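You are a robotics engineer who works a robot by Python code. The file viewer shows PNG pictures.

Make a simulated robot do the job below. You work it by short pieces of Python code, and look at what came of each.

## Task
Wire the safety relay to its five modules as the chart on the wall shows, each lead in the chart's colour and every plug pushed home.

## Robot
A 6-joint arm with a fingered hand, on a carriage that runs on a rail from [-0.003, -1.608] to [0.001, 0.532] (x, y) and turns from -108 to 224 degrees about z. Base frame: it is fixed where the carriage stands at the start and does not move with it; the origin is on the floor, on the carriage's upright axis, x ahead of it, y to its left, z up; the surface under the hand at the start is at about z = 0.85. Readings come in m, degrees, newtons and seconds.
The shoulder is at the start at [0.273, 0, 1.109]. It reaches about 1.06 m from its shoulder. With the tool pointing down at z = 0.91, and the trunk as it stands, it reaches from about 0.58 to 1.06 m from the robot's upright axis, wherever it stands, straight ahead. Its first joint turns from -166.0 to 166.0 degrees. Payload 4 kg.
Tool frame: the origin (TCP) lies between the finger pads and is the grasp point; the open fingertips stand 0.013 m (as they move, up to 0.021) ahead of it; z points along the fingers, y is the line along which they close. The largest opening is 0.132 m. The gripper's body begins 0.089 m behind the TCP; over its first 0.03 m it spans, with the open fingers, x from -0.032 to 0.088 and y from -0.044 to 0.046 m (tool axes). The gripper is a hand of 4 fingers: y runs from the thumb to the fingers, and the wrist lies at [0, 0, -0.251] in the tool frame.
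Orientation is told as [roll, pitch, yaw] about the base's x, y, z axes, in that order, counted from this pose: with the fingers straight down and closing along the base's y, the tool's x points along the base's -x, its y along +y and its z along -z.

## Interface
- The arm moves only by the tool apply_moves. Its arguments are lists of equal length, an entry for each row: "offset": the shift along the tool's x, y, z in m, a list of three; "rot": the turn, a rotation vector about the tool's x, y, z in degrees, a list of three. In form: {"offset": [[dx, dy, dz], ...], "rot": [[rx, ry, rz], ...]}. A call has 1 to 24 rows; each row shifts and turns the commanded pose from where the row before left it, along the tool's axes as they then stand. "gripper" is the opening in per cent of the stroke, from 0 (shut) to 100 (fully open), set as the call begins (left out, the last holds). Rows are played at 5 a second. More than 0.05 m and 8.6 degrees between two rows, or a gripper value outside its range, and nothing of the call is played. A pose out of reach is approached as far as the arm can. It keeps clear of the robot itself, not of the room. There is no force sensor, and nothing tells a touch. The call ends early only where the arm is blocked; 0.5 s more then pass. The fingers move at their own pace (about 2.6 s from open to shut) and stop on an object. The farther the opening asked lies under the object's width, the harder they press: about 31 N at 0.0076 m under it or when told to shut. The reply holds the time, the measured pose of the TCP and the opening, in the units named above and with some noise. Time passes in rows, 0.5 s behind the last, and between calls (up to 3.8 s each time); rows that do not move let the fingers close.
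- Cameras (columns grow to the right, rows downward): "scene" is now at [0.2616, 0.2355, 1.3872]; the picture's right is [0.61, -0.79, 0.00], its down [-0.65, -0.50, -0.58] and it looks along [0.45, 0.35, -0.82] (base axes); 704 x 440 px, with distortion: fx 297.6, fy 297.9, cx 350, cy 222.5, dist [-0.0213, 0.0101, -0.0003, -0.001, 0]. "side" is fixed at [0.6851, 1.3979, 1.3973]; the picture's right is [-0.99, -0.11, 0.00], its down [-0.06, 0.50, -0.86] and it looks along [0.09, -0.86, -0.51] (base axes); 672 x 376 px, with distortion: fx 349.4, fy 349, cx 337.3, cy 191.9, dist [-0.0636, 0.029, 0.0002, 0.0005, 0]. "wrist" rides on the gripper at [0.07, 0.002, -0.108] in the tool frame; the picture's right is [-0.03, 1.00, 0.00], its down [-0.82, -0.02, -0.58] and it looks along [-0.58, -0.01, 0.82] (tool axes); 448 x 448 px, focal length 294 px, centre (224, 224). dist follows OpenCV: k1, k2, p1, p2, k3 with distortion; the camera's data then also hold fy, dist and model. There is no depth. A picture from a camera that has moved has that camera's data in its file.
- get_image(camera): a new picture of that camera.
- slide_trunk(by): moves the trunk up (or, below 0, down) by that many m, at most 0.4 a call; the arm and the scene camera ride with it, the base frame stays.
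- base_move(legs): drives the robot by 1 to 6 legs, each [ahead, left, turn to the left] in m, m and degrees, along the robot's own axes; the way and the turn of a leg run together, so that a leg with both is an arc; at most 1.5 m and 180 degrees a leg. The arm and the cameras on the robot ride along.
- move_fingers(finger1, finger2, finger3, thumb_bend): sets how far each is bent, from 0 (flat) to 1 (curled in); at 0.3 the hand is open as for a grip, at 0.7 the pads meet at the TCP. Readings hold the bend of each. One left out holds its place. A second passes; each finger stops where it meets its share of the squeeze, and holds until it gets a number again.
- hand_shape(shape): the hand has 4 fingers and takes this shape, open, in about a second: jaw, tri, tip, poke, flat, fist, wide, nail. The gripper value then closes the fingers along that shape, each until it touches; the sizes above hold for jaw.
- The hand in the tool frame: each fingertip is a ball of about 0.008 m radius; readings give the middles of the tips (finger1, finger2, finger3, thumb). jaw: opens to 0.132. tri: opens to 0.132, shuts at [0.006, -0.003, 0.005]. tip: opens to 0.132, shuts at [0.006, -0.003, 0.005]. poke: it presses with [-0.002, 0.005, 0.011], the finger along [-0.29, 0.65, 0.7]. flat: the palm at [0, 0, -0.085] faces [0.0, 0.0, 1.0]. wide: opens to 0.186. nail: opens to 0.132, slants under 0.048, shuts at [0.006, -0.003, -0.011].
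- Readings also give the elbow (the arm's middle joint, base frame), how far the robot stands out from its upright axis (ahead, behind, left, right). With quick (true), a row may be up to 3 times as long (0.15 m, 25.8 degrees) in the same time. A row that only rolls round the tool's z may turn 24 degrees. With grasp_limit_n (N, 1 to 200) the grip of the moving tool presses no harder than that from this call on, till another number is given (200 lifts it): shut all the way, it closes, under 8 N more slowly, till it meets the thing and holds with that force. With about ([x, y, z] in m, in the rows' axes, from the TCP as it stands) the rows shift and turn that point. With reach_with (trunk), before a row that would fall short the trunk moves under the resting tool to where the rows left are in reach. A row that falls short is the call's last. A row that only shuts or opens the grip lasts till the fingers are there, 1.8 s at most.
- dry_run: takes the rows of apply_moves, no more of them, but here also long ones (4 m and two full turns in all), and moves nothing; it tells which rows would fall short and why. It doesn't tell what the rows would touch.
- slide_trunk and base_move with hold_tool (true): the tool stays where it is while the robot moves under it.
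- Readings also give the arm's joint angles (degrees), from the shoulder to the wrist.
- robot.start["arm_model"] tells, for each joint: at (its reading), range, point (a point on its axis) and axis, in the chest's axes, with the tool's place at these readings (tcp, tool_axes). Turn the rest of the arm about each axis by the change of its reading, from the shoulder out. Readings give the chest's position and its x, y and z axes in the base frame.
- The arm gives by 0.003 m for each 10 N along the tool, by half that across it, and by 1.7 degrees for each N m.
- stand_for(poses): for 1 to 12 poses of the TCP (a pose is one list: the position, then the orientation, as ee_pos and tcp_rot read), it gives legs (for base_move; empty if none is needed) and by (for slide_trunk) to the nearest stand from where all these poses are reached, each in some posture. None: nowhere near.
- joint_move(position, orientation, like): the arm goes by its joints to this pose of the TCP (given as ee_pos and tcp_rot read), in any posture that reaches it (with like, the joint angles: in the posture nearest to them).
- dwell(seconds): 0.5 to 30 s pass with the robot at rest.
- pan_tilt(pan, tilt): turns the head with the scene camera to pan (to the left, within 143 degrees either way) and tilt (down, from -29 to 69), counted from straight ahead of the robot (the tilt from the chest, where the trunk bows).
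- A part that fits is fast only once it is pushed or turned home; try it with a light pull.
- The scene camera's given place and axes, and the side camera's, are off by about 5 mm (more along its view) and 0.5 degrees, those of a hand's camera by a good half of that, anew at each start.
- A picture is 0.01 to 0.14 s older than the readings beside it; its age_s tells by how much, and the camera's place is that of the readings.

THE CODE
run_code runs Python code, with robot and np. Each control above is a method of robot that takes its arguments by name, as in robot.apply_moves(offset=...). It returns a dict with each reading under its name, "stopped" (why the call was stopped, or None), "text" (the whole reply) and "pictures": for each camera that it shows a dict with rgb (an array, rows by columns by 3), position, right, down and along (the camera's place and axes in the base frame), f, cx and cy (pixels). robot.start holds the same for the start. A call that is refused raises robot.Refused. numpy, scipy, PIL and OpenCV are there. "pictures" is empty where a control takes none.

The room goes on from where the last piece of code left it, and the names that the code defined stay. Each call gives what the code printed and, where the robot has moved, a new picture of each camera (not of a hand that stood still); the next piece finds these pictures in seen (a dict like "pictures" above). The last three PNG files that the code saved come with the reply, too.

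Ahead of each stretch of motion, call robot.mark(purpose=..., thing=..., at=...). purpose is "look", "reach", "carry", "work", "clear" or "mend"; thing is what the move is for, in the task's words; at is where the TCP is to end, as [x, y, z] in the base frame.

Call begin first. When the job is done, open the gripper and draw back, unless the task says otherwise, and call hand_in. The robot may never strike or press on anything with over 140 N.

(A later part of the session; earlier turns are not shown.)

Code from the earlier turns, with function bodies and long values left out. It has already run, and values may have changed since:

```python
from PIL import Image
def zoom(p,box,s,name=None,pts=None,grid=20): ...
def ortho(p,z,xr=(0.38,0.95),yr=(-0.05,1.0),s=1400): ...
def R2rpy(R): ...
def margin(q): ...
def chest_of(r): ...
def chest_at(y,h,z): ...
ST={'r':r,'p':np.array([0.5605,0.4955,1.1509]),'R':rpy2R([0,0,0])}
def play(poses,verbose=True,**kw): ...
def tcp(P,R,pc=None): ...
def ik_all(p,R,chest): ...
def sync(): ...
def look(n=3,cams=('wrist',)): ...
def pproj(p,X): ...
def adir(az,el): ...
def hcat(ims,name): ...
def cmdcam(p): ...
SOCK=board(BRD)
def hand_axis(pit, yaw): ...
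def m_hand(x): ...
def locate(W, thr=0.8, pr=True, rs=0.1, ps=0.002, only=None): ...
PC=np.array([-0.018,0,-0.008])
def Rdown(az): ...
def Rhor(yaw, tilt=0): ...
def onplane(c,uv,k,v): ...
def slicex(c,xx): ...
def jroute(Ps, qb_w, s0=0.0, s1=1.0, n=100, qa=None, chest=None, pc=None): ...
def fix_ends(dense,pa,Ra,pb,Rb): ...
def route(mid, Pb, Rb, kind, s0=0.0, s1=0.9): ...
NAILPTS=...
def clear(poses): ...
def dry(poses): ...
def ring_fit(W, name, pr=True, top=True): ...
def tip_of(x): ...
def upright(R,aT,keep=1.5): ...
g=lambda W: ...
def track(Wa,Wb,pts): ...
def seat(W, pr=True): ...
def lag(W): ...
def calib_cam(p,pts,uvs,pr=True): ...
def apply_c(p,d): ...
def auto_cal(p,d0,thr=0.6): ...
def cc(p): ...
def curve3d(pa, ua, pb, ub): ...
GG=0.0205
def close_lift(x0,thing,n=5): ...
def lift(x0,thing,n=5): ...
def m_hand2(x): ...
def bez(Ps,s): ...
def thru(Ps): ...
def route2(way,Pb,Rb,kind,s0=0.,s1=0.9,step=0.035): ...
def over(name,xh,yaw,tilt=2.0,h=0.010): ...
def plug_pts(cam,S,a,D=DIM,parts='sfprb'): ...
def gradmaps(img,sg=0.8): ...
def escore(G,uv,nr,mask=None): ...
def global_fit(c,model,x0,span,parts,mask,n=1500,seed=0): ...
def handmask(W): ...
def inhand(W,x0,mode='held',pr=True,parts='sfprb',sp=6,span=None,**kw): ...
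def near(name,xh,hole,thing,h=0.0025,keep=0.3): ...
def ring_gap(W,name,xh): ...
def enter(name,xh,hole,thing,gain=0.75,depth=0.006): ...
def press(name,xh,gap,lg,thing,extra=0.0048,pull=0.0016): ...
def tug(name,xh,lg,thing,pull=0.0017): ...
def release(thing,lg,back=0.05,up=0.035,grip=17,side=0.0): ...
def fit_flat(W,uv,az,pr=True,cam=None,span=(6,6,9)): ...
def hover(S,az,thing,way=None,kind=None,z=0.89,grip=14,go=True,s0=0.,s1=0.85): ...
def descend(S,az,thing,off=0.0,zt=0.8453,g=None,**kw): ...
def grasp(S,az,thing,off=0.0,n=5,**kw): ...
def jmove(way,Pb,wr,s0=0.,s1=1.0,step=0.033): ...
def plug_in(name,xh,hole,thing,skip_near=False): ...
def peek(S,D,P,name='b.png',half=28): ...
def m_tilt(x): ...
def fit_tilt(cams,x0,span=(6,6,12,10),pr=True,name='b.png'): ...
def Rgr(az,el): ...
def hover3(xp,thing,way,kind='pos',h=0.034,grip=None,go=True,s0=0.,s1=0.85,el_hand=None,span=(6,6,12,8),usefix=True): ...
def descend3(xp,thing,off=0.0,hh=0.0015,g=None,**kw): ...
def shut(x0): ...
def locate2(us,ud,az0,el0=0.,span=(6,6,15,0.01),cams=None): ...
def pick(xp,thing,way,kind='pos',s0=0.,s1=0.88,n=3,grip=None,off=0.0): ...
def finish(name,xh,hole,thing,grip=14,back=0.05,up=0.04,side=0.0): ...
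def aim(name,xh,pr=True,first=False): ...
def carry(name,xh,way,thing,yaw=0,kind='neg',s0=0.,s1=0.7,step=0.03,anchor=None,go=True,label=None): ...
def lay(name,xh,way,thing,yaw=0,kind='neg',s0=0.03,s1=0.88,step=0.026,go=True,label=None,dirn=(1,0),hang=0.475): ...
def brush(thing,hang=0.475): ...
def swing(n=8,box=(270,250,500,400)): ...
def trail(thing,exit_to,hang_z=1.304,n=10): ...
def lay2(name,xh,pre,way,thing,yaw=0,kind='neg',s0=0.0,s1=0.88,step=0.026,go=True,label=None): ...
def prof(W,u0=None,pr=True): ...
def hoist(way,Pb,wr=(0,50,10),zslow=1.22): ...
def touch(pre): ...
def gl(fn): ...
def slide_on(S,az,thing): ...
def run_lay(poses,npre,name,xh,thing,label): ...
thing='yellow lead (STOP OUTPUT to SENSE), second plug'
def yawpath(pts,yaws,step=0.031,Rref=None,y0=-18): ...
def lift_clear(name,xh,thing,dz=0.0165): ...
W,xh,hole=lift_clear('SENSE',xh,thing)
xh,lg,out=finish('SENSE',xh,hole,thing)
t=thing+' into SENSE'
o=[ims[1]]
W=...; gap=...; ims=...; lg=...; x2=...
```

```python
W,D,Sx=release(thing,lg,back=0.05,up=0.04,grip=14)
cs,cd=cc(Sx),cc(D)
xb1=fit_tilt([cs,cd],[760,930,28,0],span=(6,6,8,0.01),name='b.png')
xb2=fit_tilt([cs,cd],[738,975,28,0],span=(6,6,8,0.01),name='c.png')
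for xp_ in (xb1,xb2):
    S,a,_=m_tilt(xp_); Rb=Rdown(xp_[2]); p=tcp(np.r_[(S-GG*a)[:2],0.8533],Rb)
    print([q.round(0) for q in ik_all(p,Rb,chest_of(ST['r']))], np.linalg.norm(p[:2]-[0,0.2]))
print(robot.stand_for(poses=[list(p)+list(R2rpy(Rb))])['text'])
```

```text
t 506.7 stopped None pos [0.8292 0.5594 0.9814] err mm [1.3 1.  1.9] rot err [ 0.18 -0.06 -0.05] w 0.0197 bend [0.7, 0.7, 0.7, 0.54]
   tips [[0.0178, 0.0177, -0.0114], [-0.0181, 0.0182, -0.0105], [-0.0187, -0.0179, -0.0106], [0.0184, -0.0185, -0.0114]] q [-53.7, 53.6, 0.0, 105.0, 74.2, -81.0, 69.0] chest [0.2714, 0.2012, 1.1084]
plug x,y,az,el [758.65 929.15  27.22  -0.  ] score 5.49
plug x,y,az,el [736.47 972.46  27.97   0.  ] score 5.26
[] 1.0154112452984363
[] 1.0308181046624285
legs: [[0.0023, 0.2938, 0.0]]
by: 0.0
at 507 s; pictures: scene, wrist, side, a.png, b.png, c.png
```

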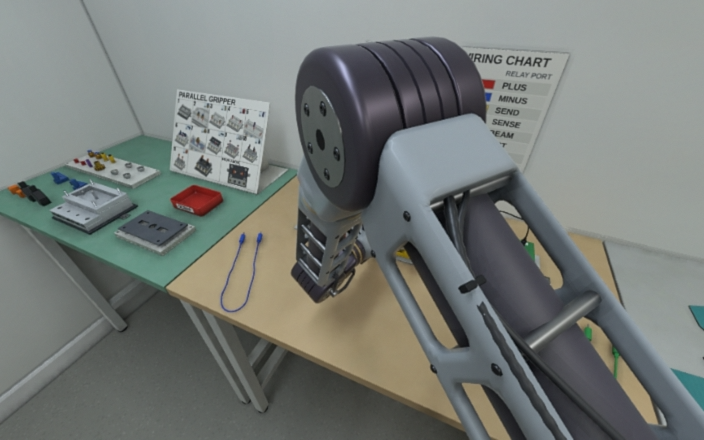

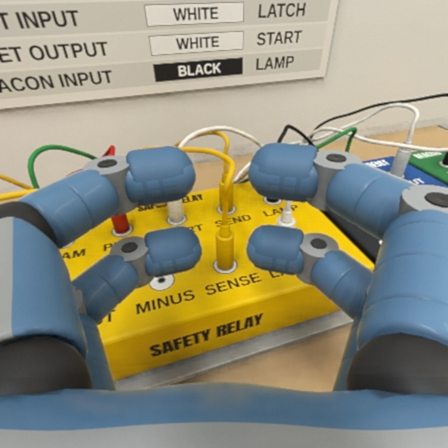

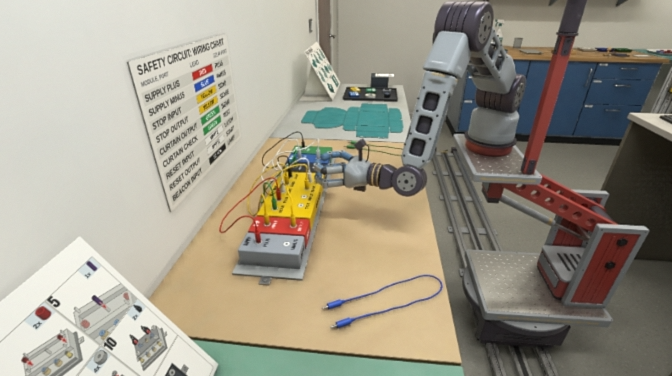

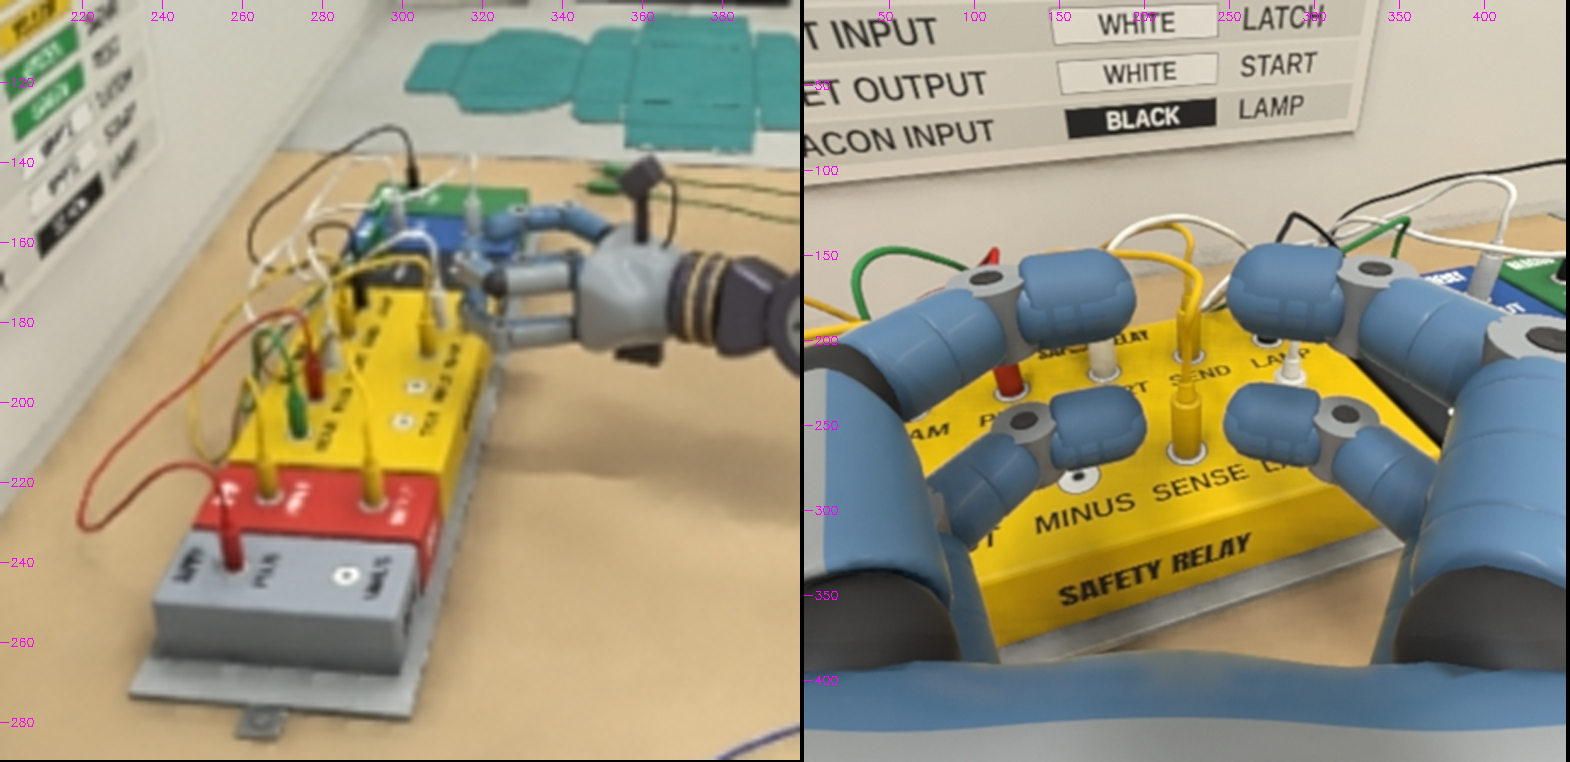

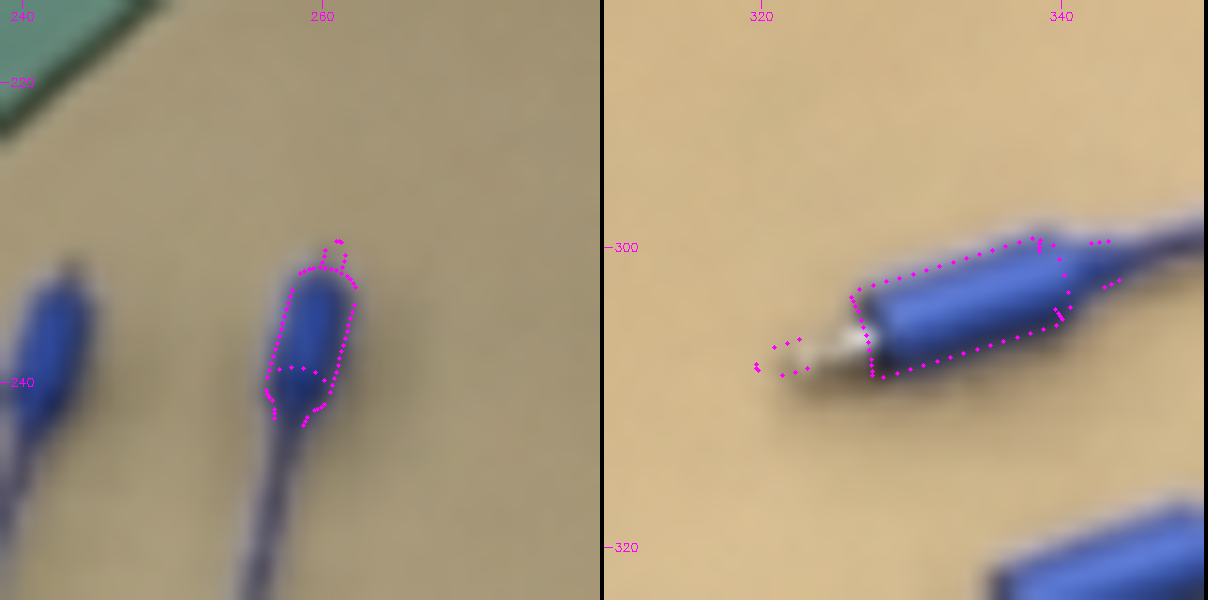

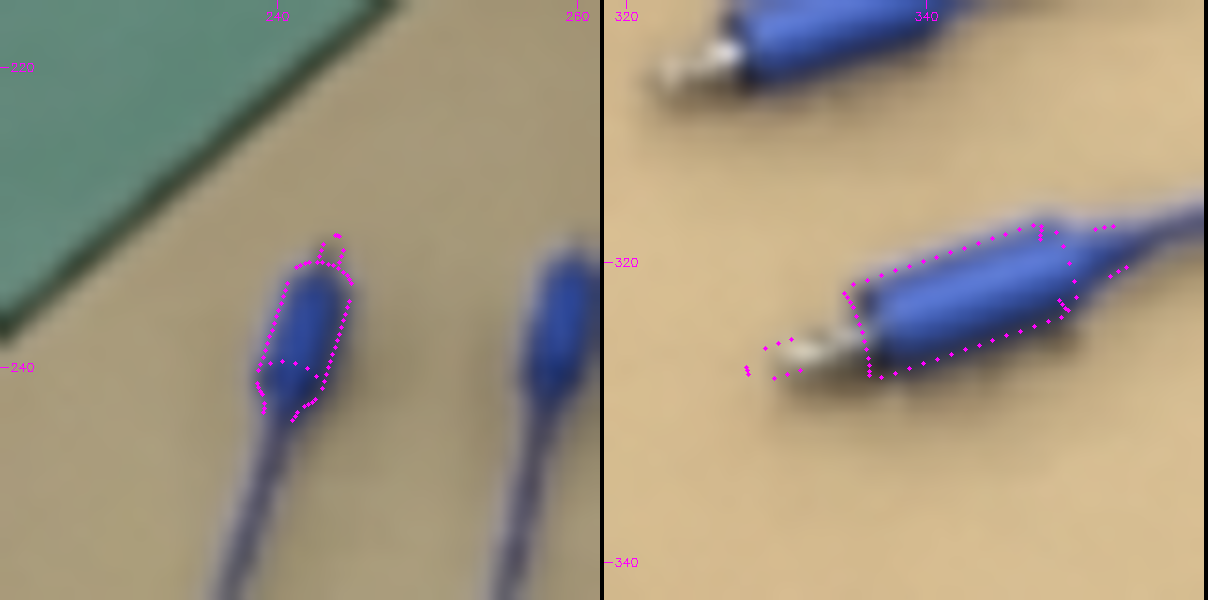

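```python
import inspect
import linecache
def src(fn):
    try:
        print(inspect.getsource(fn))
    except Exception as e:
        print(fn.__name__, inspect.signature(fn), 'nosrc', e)
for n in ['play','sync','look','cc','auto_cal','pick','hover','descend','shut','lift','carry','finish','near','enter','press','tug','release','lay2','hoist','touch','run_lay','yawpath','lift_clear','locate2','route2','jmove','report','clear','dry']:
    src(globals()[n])
```

```text
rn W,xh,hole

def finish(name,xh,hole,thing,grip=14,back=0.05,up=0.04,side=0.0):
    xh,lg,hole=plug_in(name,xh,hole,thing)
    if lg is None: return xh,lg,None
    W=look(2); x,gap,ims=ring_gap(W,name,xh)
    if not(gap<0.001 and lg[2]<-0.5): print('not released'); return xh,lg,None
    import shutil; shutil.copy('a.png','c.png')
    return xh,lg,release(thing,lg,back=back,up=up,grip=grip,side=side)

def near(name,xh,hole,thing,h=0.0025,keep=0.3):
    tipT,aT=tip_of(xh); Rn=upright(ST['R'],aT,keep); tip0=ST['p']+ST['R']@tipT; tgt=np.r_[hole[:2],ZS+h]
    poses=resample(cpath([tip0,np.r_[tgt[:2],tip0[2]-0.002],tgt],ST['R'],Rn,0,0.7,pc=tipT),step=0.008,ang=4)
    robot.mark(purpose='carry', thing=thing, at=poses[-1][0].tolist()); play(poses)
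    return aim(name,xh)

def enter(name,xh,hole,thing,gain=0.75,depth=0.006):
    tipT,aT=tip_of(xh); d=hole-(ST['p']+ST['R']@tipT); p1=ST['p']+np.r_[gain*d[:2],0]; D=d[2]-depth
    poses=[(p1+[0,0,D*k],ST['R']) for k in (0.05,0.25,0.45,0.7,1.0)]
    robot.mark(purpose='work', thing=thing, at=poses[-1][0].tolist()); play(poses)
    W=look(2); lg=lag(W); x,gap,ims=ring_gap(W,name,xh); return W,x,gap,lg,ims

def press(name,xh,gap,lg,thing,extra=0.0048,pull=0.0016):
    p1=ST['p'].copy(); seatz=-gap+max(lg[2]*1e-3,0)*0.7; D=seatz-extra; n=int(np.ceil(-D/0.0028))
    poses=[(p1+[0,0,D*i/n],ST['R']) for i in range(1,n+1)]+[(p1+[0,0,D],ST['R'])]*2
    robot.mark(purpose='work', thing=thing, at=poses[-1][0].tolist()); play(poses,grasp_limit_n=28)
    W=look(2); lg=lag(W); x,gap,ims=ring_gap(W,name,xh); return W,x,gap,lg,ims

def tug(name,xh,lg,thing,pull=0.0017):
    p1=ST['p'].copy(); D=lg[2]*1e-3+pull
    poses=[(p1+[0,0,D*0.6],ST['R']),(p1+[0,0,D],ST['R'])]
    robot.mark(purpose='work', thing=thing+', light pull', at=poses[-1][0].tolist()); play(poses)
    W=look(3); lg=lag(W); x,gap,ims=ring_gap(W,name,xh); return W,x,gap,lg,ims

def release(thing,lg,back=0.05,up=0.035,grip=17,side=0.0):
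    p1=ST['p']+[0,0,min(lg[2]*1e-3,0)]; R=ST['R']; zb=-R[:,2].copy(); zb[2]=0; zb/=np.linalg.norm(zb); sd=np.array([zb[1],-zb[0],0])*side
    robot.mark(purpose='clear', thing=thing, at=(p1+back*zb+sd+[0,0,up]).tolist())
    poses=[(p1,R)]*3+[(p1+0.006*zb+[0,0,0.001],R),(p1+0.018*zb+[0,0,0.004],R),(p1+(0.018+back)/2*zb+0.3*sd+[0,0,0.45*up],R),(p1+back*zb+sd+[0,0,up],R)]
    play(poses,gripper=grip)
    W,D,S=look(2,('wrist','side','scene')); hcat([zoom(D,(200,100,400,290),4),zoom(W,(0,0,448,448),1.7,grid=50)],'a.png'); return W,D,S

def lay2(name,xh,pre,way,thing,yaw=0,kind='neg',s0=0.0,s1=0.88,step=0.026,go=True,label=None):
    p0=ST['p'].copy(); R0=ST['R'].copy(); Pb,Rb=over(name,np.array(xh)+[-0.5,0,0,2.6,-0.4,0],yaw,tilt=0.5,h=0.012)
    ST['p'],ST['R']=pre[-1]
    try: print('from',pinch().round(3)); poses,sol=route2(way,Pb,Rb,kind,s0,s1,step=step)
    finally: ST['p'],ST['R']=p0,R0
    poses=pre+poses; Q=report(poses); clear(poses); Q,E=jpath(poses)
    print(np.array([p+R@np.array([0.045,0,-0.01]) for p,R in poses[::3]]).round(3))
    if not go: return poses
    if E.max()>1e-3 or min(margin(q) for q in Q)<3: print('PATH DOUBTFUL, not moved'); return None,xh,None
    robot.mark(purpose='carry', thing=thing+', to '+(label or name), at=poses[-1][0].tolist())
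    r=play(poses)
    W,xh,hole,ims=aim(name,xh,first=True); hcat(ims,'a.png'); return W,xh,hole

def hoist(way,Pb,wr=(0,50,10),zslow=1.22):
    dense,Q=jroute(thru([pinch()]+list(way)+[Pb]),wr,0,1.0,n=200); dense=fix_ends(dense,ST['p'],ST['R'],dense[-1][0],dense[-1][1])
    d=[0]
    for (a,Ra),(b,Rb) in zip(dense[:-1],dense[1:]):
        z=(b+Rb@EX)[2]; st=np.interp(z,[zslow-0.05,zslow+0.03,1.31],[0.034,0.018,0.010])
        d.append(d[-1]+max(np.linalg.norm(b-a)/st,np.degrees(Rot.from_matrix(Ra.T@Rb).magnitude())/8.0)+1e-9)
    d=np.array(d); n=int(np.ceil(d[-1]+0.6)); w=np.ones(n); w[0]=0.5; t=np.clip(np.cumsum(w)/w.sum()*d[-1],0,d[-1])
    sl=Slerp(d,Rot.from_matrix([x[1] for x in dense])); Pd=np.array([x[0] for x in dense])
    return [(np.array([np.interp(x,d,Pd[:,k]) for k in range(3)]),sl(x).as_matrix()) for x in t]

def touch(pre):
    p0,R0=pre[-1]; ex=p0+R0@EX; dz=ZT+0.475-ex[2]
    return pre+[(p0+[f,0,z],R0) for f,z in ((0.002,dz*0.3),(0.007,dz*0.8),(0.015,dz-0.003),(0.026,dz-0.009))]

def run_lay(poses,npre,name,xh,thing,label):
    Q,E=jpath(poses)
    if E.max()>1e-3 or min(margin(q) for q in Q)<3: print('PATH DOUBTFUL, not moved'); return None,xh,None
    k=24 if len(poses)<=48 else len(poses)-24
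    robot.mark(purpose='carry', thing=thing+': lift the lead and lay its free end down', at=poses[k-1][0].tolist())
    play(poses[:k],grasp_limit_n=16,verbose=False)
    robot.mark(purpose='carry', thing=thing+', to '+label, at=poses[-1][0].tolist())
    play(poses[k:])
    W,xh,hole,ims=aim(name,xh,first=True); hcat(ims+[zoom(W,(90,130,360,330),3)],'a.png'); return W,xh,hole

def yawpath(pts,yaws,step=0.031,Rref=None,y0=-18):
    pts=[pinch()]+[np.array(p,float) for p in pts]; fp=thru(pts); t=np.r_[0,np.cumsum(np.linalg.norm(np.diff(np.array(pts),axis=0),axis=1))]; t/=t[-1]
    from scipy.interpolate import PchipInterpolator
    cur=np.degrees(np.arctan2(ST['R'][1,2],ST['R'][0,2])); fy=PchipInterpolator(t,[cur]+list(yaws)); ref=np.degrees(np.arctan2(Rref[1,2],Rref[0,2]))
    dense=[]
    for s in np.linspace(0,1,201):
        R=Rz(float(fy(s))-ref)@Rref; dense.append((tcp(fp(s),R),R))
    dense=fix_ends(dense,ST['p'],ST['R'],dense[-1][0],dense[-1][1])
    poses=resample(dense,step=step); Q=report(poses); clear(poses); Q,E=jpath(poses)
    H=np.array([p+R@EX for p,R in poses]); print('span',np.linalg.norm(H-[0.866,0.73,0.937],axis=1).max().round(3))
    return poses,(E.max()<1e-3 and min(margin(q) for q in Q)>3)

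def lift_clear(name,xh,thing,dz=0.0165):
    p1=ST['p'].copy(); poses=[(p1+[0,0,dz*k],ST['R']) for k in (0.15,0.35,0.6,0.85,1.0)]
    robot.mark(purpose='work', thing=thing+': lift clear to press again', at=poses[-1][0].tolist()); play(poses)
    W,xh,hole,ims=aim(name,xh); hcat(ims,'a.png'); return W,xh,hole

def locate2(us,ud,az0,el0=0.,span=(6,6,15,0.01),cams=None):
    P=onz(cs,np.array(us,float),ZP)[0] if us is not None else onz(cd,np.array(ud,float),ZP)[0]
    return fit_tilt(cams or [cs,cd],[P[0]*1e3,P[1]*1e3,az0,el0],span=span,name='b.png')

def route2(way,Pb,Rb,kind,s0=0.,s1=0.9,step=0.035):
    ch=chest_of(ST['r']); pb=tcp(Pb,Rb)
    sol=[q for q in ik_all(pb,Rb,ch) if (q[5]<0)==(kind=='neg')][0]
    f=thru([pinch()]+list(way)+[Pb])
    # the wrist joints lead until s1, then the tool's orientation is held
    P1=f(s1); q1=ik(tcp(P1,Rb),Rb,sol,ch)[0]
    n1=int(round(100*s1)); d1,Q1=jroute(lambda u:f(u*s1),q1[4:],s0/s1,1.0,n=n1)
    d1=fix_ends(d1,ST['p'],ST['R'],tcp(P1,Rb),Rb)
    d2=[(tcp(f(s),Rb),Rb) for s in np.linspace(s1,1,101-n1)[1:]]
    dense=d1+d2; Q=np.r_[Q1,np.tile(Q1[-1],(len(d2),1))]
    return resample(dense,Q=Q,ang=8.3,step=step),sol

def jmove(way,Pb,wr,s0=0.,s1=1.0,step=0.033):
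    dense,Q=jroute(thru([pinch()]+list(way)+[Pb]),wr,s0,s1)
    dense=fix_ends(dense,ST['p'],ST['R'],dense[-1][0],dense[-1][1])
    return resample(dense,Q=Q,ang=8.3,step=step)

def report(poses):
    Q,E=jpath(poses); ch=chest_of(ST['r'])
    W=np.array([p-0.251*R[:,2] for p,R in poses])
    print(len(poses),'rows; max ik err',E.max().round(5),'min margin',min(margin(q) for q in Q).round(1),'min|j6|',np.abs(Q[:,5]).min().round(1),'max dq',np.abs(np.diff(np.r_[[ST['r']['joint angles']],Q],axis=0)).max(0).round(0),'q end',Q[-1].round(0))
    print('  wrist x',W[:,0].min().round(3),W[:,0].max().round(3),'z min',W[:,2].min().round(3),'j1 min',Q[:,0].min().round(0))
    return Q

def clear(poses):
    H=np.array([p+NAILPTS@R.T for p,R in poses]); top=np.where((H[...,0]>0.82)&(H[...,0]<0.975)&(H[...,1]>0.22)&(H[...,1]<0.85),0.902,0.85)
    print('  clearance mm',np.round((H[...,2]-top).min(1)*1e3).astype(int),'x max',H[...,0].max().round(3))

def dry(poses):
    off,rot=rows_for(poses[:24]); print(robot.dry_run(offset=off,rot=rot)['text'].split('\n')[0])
at 507 s; pictures: none, as the robot has not moved
```

```python
S_,D_=look(3,('scene','side')); cs=cc(S_); cd=cc(D_)
Image.fromarray(ortho(cs,0.856,xr=(0.45,1.12),yr=(-0.35,1.1),s=900)).save('a.png')
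zoom(S_,(0,0,704,440),2,'b.png',grid=50)
zoom(D_,(100,40,560,376),3,'c.png',grid=50)
```

```text
at 507 s; pictures: a.png, b.png, c.png
```

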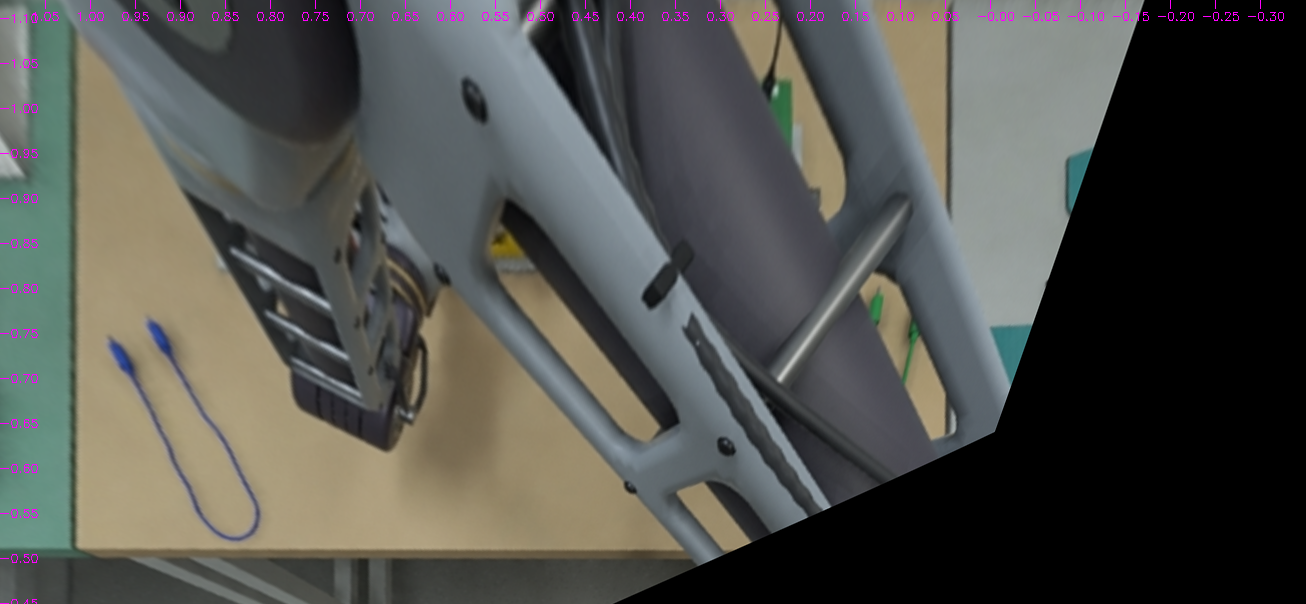

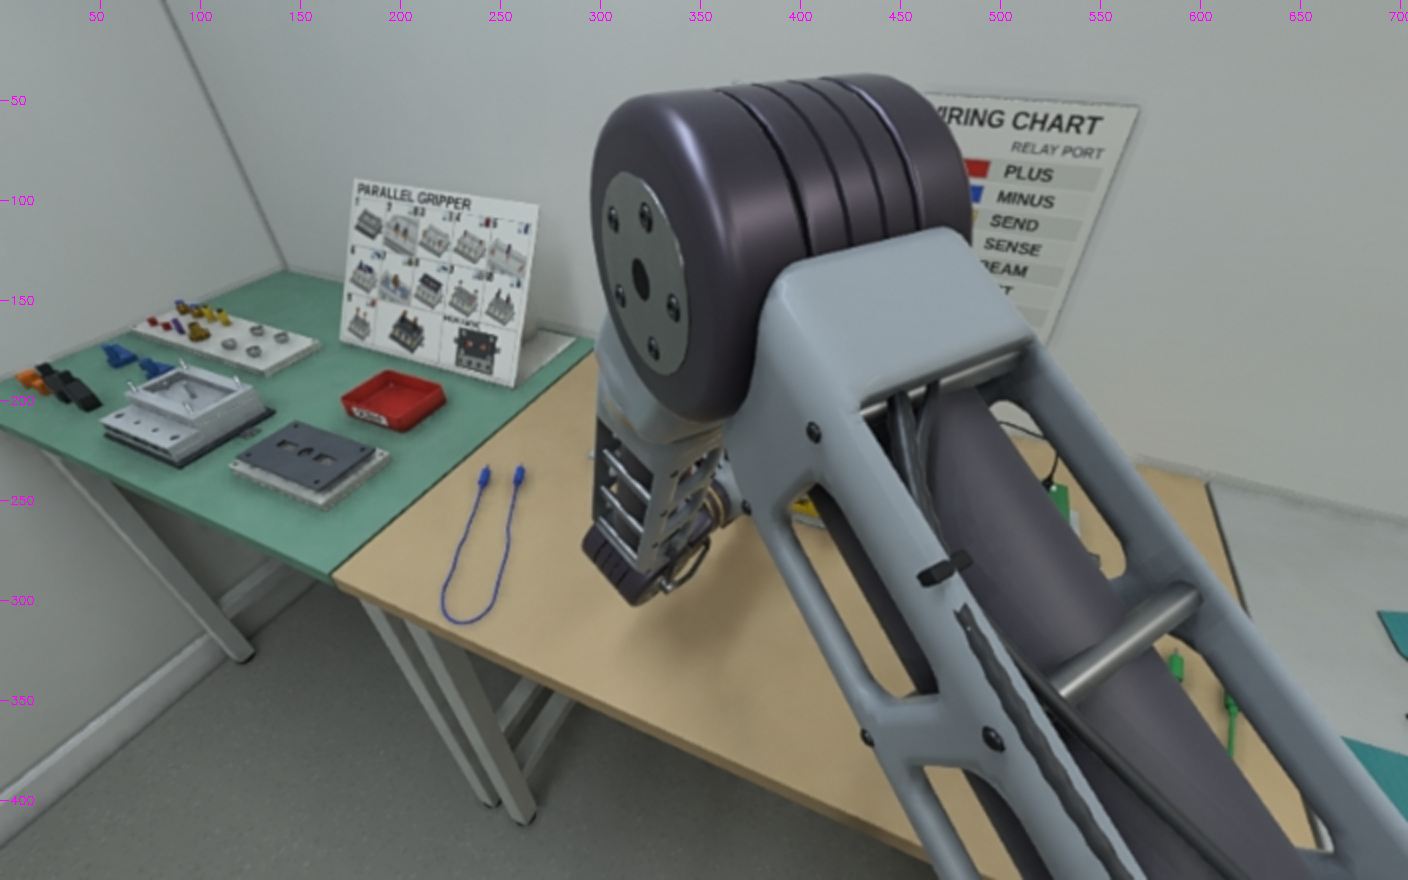

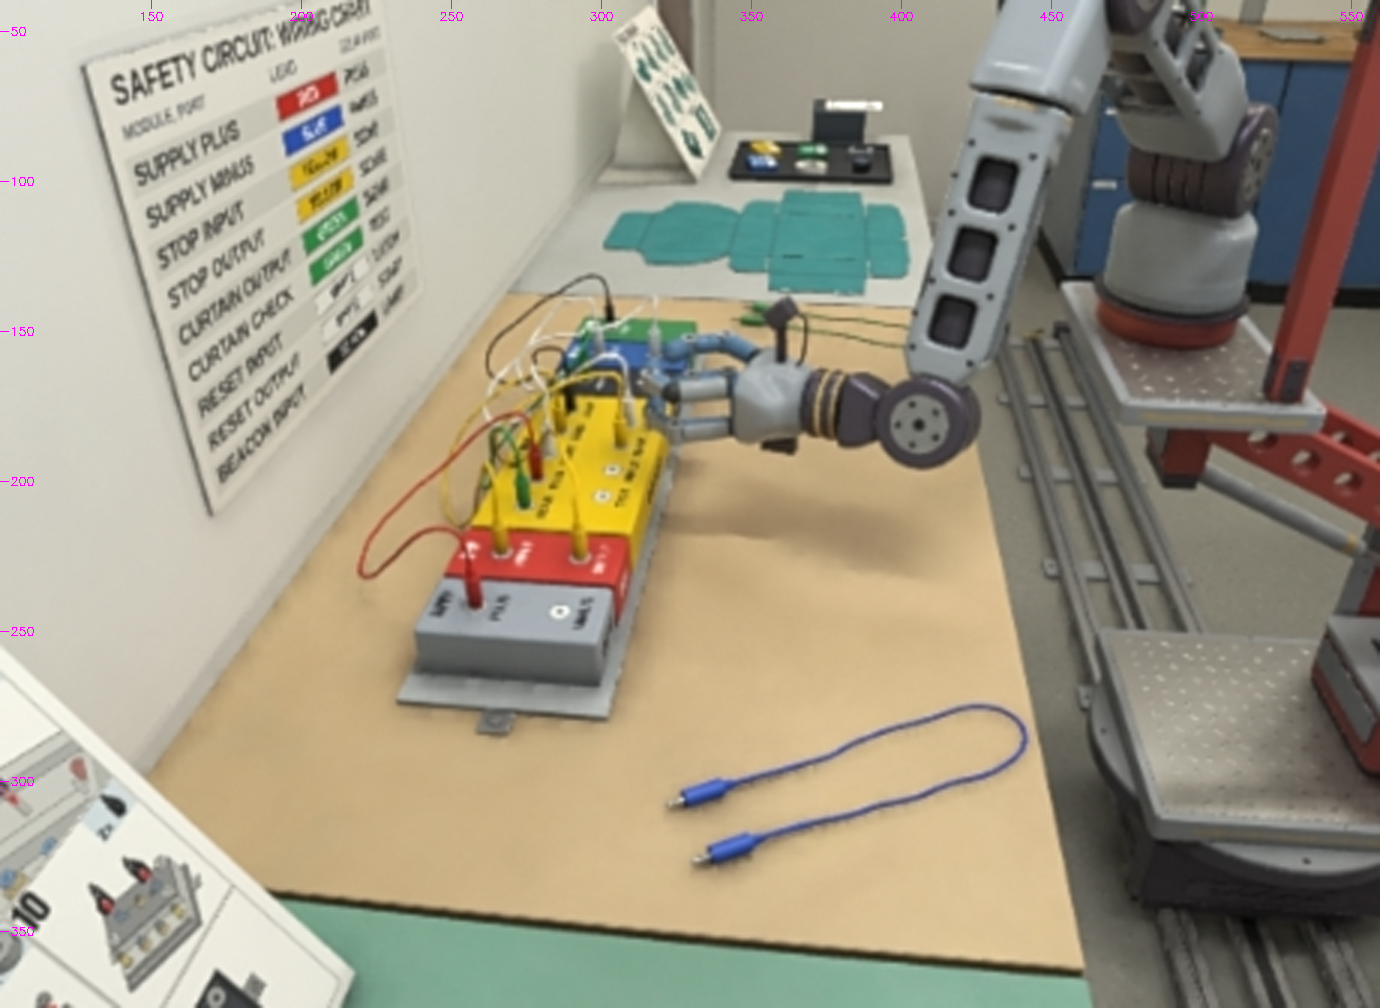

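```python
W=look(2); c=cmdcam(W)
print(NAILPTS.round(3))
# neighbours drawn in tool frame (plug axis along tool x, at z~-0.010)
P=[]
for sy in (-1,1):
    for x in np.linspace(-0.035,0.03,8):
        for dy in (-0.006,0.006):
            P.append(ST['p']+ST['R']@np.array([x,sy*0.045+dy,-0.0095]))
zoom(W,(0,0,448,448),2.2,'a.png',pts=pproj(c,np.array(P)),grid=50)
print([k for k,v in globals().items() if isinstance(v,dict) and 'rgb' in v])
```

```text
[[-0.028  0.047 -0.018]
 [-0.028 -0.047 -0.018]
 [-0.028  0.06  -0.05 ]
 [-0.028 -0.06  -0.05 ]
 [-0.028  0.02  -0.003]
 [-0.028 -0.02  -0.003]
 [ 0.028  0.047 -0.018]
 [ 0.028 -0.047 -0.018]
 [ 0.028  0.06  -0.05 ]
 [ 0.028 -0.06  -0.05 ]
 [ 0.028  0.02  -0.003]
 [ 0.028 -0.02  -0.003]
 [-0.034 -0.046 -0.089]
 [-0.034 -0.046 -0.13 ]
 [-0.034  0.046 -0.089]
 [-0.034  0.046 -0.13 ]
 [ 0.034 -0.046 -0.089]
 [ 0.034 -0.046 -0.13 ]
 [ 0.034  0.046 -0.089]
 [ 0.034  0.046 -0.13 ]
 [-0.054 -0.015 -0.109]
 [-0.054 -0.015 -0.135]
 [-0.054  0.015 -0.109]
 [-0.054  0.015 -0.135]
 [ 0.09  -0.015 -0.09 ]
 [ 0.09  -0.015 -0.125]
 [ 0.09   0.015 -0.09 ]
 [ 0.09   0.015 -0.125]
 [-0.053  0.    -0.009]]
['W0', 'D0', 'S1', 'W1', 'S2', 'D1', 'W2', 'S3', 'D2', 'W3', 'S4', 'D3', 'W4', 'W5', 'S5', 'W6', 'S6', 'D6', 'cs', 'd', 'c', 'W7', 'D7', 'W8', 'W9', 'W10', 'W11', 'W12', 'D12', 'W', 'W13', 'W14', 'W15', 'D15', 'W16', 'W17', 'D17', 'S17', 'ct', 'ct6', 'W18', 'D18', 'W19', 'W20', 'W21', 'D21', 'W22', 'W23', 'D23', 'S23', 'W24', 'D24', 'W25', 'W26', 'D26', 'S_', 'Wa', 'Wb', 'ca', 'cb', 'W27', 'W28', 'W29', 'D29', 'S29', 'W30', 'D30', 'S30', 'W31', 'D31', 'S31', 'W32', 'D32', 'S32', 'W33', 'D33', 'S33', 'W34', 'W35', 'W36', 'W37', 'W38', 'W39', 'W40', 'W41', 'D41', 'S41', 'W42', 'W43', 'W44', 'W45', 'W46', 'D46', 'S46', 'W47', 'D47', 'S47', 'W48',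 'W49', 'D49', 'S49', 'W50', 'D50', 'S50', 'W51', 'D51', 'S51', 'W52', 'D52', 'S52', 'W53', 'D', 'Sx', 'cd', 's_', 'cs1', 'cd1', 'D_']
at 507 s; pictures: a.png
```

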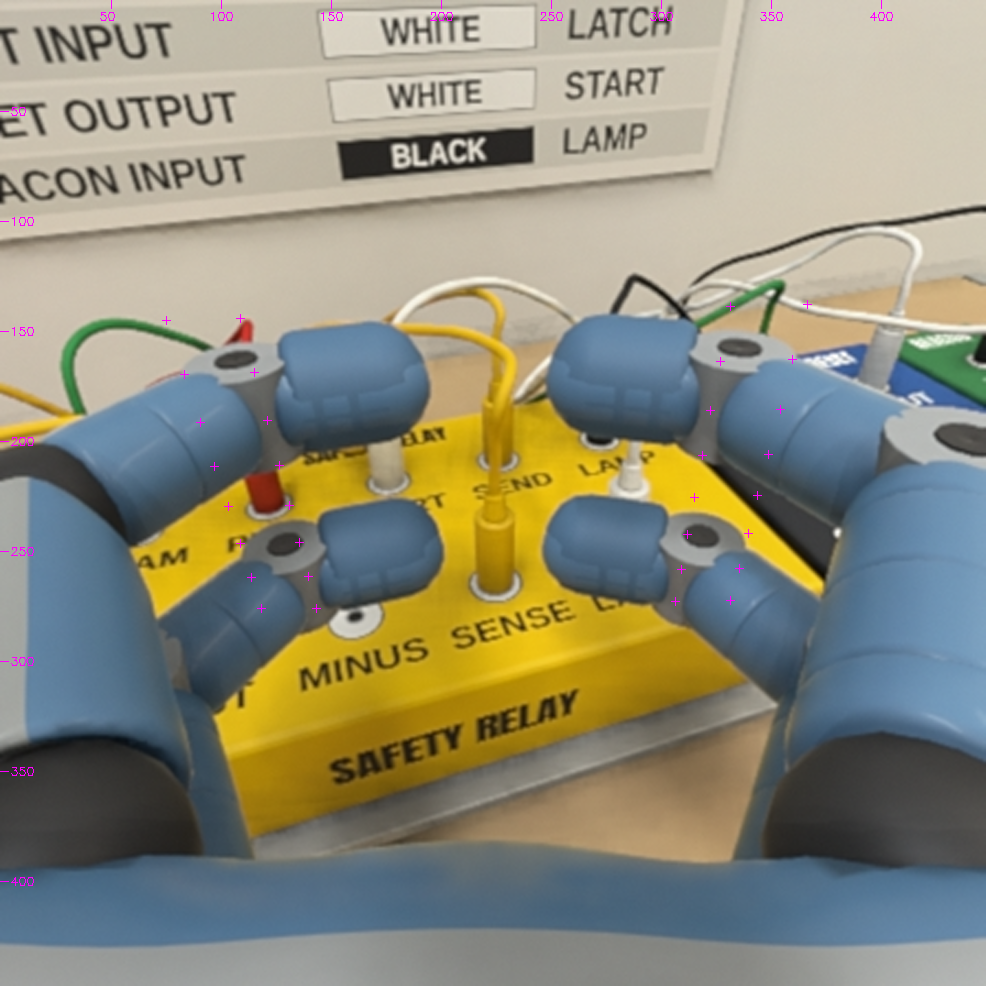

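```python
xh0=np.array(xh); print('xh',xh0.round(2),'GG',GG)
T={'b1':(np.array([0.7586,0.929,0.853])-GG*adir(27,0),Rdown(27)),'b2':(np.array([0.7365,0.9725,0.853])-GG*adir(28,0),Rdown(28)),
   'g1':(np.array([0.793,0.123,0.853])-GG*adir(-8,0),Rdown(-8)),'g2':(np.array([0.782,0.077,0.853])-GG*adir(-14,0),Rdown(-14))}
for n,yw in (('sup_minus',0),('MINUS',-18),('TEST',-18),('cur_check',0),('cur_check',-10),('cur_check',10)):
    T[n+str(yw)]=(np.r_[SOCK[n][:2],0.92],Rhor(yw,0))
T['over']=(np.array([1.07,0.66,1.065]),Rhor(-18,0))
for y in (0.2,0.33,0.36,0.42,0.5):
    ch=chest_at(y,0,1.1084); print('carriage',y)
    for k,(P,R) in T.items():
        s=ik_all(tcp(P,R),R,ch); print('  ',k,[(q.round(0).astype(int).tolist(),int(margin(q))) for q in s])
```

```text
xh [ 19.88   0.1   -1.52 -86.88  -0.74   5.79] GG 0.0205
carriage 0.2
   b1 []
   b2 []
   g1 [([8, 38, 0, 117, 180, -25, 90], -15), ([8, 38, 0, 117, 0, 25, -90], 29)]
   g2 [([14, 38, 0, 117, 180, -25, 90], -15), ([14, 38, 0, 117, 0, 25, -90], 29)]
   sup_minus0 [([-60, 73, 0, 66, 66, -71, 53], 44), ([-60, 73, 0, 66, -114, 71, -127], 44)]
   MINUS-18 [([-52, 63, 0, 92, 72, -82, 66], 33), ([-52, 63, 0, 92, -108, 82, -114], 33)]
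   TEST-18 [([-55, 66, 0, 84, 75, -81, 61], 33), ([-55, 66, 0, 84, -105, 81, -119], 33)]
   cur_check0 [([-31, 56, 0, 125, -149, 91, -90], 15), ([-31, 56, 0, 125, 31, -91, 90], 21)]
   cur_check-10 [([-36, 56, 0, 121, -134, 88, -92], 26), ([-36, 56, 0, 121, 46, -88, 88], 26)]
   cur_check10 [([-25, 55, 0, 128, 15, -93, 91], 19), ([-25, 55, 0, 128, -165, 93, -89], 0)]
   over [([-43, 73, 0, 40, 78, -64, 26], 38), ([-43, 73, 0, 40, -102, 64, -154], 17)]
carriage 0.33
   b1 [([-52, 63, 0, 59, 180, -58, 115], -15), ([-52, 63, 0, 59, 0, 58, -65], 54)]
   b2 [([-55, 67, 0, 51, 180, -62, 117], -15), ([-55, 67, 0, 50, 0, 62, -63], 48)]
   g1 [([23, 40, 0, 111, 180, -29, 75], -15), ([23, 40, 0, 111, 0, 29, -105], 36)]
   g2 [([27, 41, 0, 109, 180, -30, 77], -15), ([27, 41, 0, 109, 0, 30, -103], 37)]
   sup_minus0 [([-53, 63, 0, 93, 56, -76, 70], 39), ([-53, 63, 0, 93, -124, 76, -110], 39)]
   MINUS-18 [([-43, 58, 0, 110, 62, -84, 80], 30), ([-43, 58, 0, 111, -118, 85, -100], 30)]
   TEST-18 [([-47, 60, 0, 105, 65, -83, 76], 31), ([-47, 60, 0, 105, -115, 83, -104], 31)]
   cur_check0 [([-13, 55, 0, 133, 13, -98, 92], 14), ([-13, 55, 0, 133, -167, 98, -88], -2)]
   cur_check-10 [([-19, 55, 0, 130, -151, 95, -87], 13), ([-19, 55, 0, 130, 29, -95, 93], 16)]
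   cur_check10 [([-6, 55, 0, 133, -4, -99, 89], 13), ([-6, 55, 0, 133, 176, 99, -91], -12)]
   over [([-36, 59, 0, 72, 65, -63, 46], 51), ([-36, 59, 0, 72, -115, 63, -134], 38)]
carriage 0.36
   b1 [([-51, 60, 0, 67, 180, -54, 114], -15), ([-51, 60, 0, 67, 0, 54, -66], 58)]
   b2 [([-54, 63, 0, 60, 180, -57, 116], -15), ([-54, 63, 0, 60, 0, 57, -64], 55)]
   g1 [([26, 41, 0, 108, 180, -30, 72], -15), ([26, 41, 0, 108, 0, 30, -108], 38)]
   g2 [([30, 42, 0, 106, 180, -32, 74], -15), ([30, 42, 0, 106, 0, 32, -106], 40)]
   sup_minus0 [([-51, 62, 0, 98, 53, -77, 74], 37), ([-51, 62, 0, 98, -127, 77, -106], 37)]
   MINUS-18 [([-40, 57, 0, 114, 59, -85, 83], 29), ([-40, 57, 0, 114, -121, 85, -97], 29)]
   TEST-18 [([-44, 59, 0, 109, 63, -84, 79], 30), ([-44, 59, 0, 109, -117, 84, -101], 30)]
   cur_check0 [([-8, 55, 0, 133, 8, -99, 91], 13), ([-8, 55, 0, 133, -172, 99, -89], -7)]
   cur_check-10 [([-15, 55, 0, 132, 25, -96, 93], 15), ([-15, 55, 0, 132, -155, 96, -87], 8)]
   cur_check10 [([-1, 55, 0, 133, -9, -99, 89], 13), ([-1, 55, 0, 133, 171, 99, -91], -7)]
   over [([-34, 56, 0, 76, 62, -63, 50], 52), ([-34, 56, 0, 76, -118, 63, -130], 41)]
carriage 0.42
   b1 [([-47, 54, 0, 79, 180, -47, 110], -15), ([-47, 54, 0, 79, 0, 47, -70], 64)]
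   b2 [([-51, 56, 0, 75, 180, -49, 113], -15), ([-51, 56, 0, 75, 0, 49, -67], 61)]
   g1 [([31, 44, 0, 103, 180, -34, 67], -15), ([31, 44, 0, 103, 0, 34, -113], 44)]
   g2 [([35, 45, 0, 100, 180, -35, 69], -15), ([35, 45, 0, 100, 0, 35, -111], 47)]
   sup_minus0 [([-47, 59, 0, 107, -132, 80, -101], 32), ([-47, 59, 0, 107, 48, -80, 79], 34)]
   MINUS-18 [([-34, 56, 0, 120, -128, 88, -93], 26), ([-34, 56, 0, 120, 52, -88, 87], 26)]
   TEST-18 [([-39, 57, 0, 116, 57, -86, 84], 29), ([-39, 57, 0, 116, -123, 86, -96], 28)]
   cur_check0 [([2, 56, 0, 134, -2, -99, 90], 13), ([2, 56, 0, 134, 178, 100, -90], -14)]
   cur_check-10 [([-5, 55, 0, 133, 15, -98, 92], 13), ([-5, 55, 0, 133, -165, 98, -88], 0)]
   cur_check10 [([8, 55, 0, 133, -19, -98, 87], 14), ([8, 55, 0, 133, 161, 98, -93], 2)]
   over [([-29, 53, 0, 84, 56, -62, 56], 52), ([-29, 53, 0, 84, -124, 62, -124], 39)]
carriage 0.5
   b1 [([-42, 48, 0, 93, 180, -39, 105], -15), ([-42, 48, 0, 93, 0, 39, -75], 54)]
   b2 [([-47, 49, 0, 90, 180, -41, 109], -15), ([-47, 49, 0, 89, 0, 41, -71], 57)]
   g1 [([38, 48, 0, 93, 180, -39, 60], -15), ([38, 48, 0, 93, 0, 39, -120], 52)]
   g2 [([41, 50, 0, 89, 180, -41, 63], -15), ([41, 50, 0, 89, 0, 41, -117], 54)]
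   sup_minus0 [([-41, 57, 0, 116, -139, 85, -94], 24), ([-41, 57, 0, 116, 41, -85, 86], 30)]
   MINUS-18 [([-25, 56, 0, 127, -137, 92, -89], 20), ([-25, 56, 0, 127, 43, -92, 91], 20)]
   TEST-18 [([-30, 56, 0, 123, -132, 89, -91], 23), ([-30, 56, 0, 123, 48, -89, 89], 23)]
   cur_check0 [([14, 55, 0, 132, -15, -98, 88], 14), ([14, 55, 0, 132, 165, 98, -92], -1)]
   cur_check-10 [([8, 55, 0, 133, 2, -98, 90], 14), ([8, 55, 0, 133, -178, 98, -90], -13)]
   cur_check10 [([21, 55, 0, 130, -31, -95, 87], 17), ([21, 55, 0, 130, 149, 95, -93], 14)]
   over [([-23, 49, 0, 92, 47, -62, 63], 53), ([-23, 49, 0, 92, -133, 62, -117], 31)]
at 507 s; pictures: none, as the robot has not moved
```

```python
robot.mark(purpose='reach', thing='blue lead', at=(ST['p']+[0,0.15,0]).tolist())
r=robot.base_move(legs=[[0,0.15,0]]); ST['r']=r; sync(); print(r['text'])
S_,D_=look(3,('scene','side')); cs=cc(S_); cd=cc(D_)
xb1=fit_tilt([cs,cd],[758.65,929.15,27.2,0],span=(6,6,8,0.01),name='a.png')
xb2=fit_tilt([cs,cd],[736.5,972.5,28,0],span=(6,6,8,0.01),name='b.png')
S,a,_=m_tilt(xb1)
way=[[0.775,0.765,0.995],[0.745,0.865,0.985],[0.741,0.915,0.94]]
poses=hover(S,xb1[2],'x',way=way,kind='pos',go=False,s0=0.05,s1=0.88)
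print(np.array([np.r_[p+R@PC,R[:,2],R[:,0]] for p,R in poses[::2]]).round(2))
```

```text
time: 508.3
ee_pos: [0.8285, 0.7072, 0.9807]
tcp_rot: [11.1, 87.2, 172.8]
grip_width: 0.0197
shape: nail
bend: [0.7, 0.7, 0.7, 0.54]
fingertips: [[0.0178, 0.0177, -0.0114], [-0.0181, 0.0182, -0.0105], [-0.0187, -0.0179, -0.0106], [0.0184, -0.0185, -0.0114]]
joint angles: [-53.8, 53.7, 0.0, 104.9, 74.3, -81.1, 68.9]
elbow: [0.4889, 0.6459, 1.3285]
trunk travel left (down, up): [-0.425, 0.203]
robot x, y, heading: [-0.0019, 0.3486, 0.0]
stands out: [0.841, 0.3, 0.495, 2.189]
chest position: [0.2733, 0.3498, 1.1094]
chest axes: [[1.0, 0.0021, 0.0], [-0.0021, 1.0, 0.0], [0.0, 0.0, 1.0]]
head pan, tilt: [24.0, 39.0]
plug x,y,az,el [758.87 929.77  25.05   0.  ] score 3.96
plug x,y,az,el [736.27 972.47  27.55  -0.  ] score 5.32
30 rows; max ik err 1e-05 min margin 28.7 min|j6| 1.3 max dq [1. 3. 0. 5. 3. 6. 5.] q end [-51.  58.   0.  64.  -0.  58. -64.]
  wrist x 0.562 0.724 z min 1.0 j1 min -55.0
  clearance mm [ 58  90  96 101 106 112 116 121 123 123 124 124 123 123 122 121 120 119 117 115 111 107 101  95  89  84  78  72  47  35] x max 0.823
[[ 0.81  0.72  0.97  0.95 -0.29 -0.05  0.05 -0.01  1.  ]
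 [ 0.8   0.73  0.98  0.97 -0.14 -0.18  0.21  0.15  0.97]
 [ 0.79  0.75  0.99  0.95  0.01 -0.31  0.29  0.34  0.9 ]
 [ 0.78  0.76  0.99  0.89  0.15 -0.43  0.29  0.53  0.8 ]
 [ 0.77  0.78  1.    0.81  0.27 -0.52  0.2   0.7   0.69]
 [ 0.76  0.8   1.    0.71  0.37 -0.6   0.05  0.82  0.56]
 [ 0.75  0.82  1.    0.6   0.43 -0.68 -0.15  0.89  0.44]
 [ 0.75  0.83  1.    0.48  0.47 -0.74 -0.36  0.88  0.32]
 [ 0.75  0.85  0.99  0.37  0.47 -0.8  -0.57  0.79  0.2 ]
 [ 0.74  0.87  0.98  0.26  0.44 -0.86 -0.76  0.64  0.1 ]
 [ 0.74  0.88  0.97  0.17  0.39 -0.91 -0.9   0.44  0.02]
 [ 0.74  0.9   0.96  0.1   0.31 -0.95 -0.98  0.2  -0.03]
 [ 0.74  0.91  0.95  0.04  0.2  -0.98 -1.   -0.06 -0.05]
 [ 0.74  0.92  0.94  0.01  0.07 -1.   -0.95 -0.31 -0.03]
 [ 0.74  0.92  0.9   0.    0.   -1.   -0.91 -0.42 -0.  ]]
at 508 s; pictures: scene, wrist, side, a.png, b.png
```

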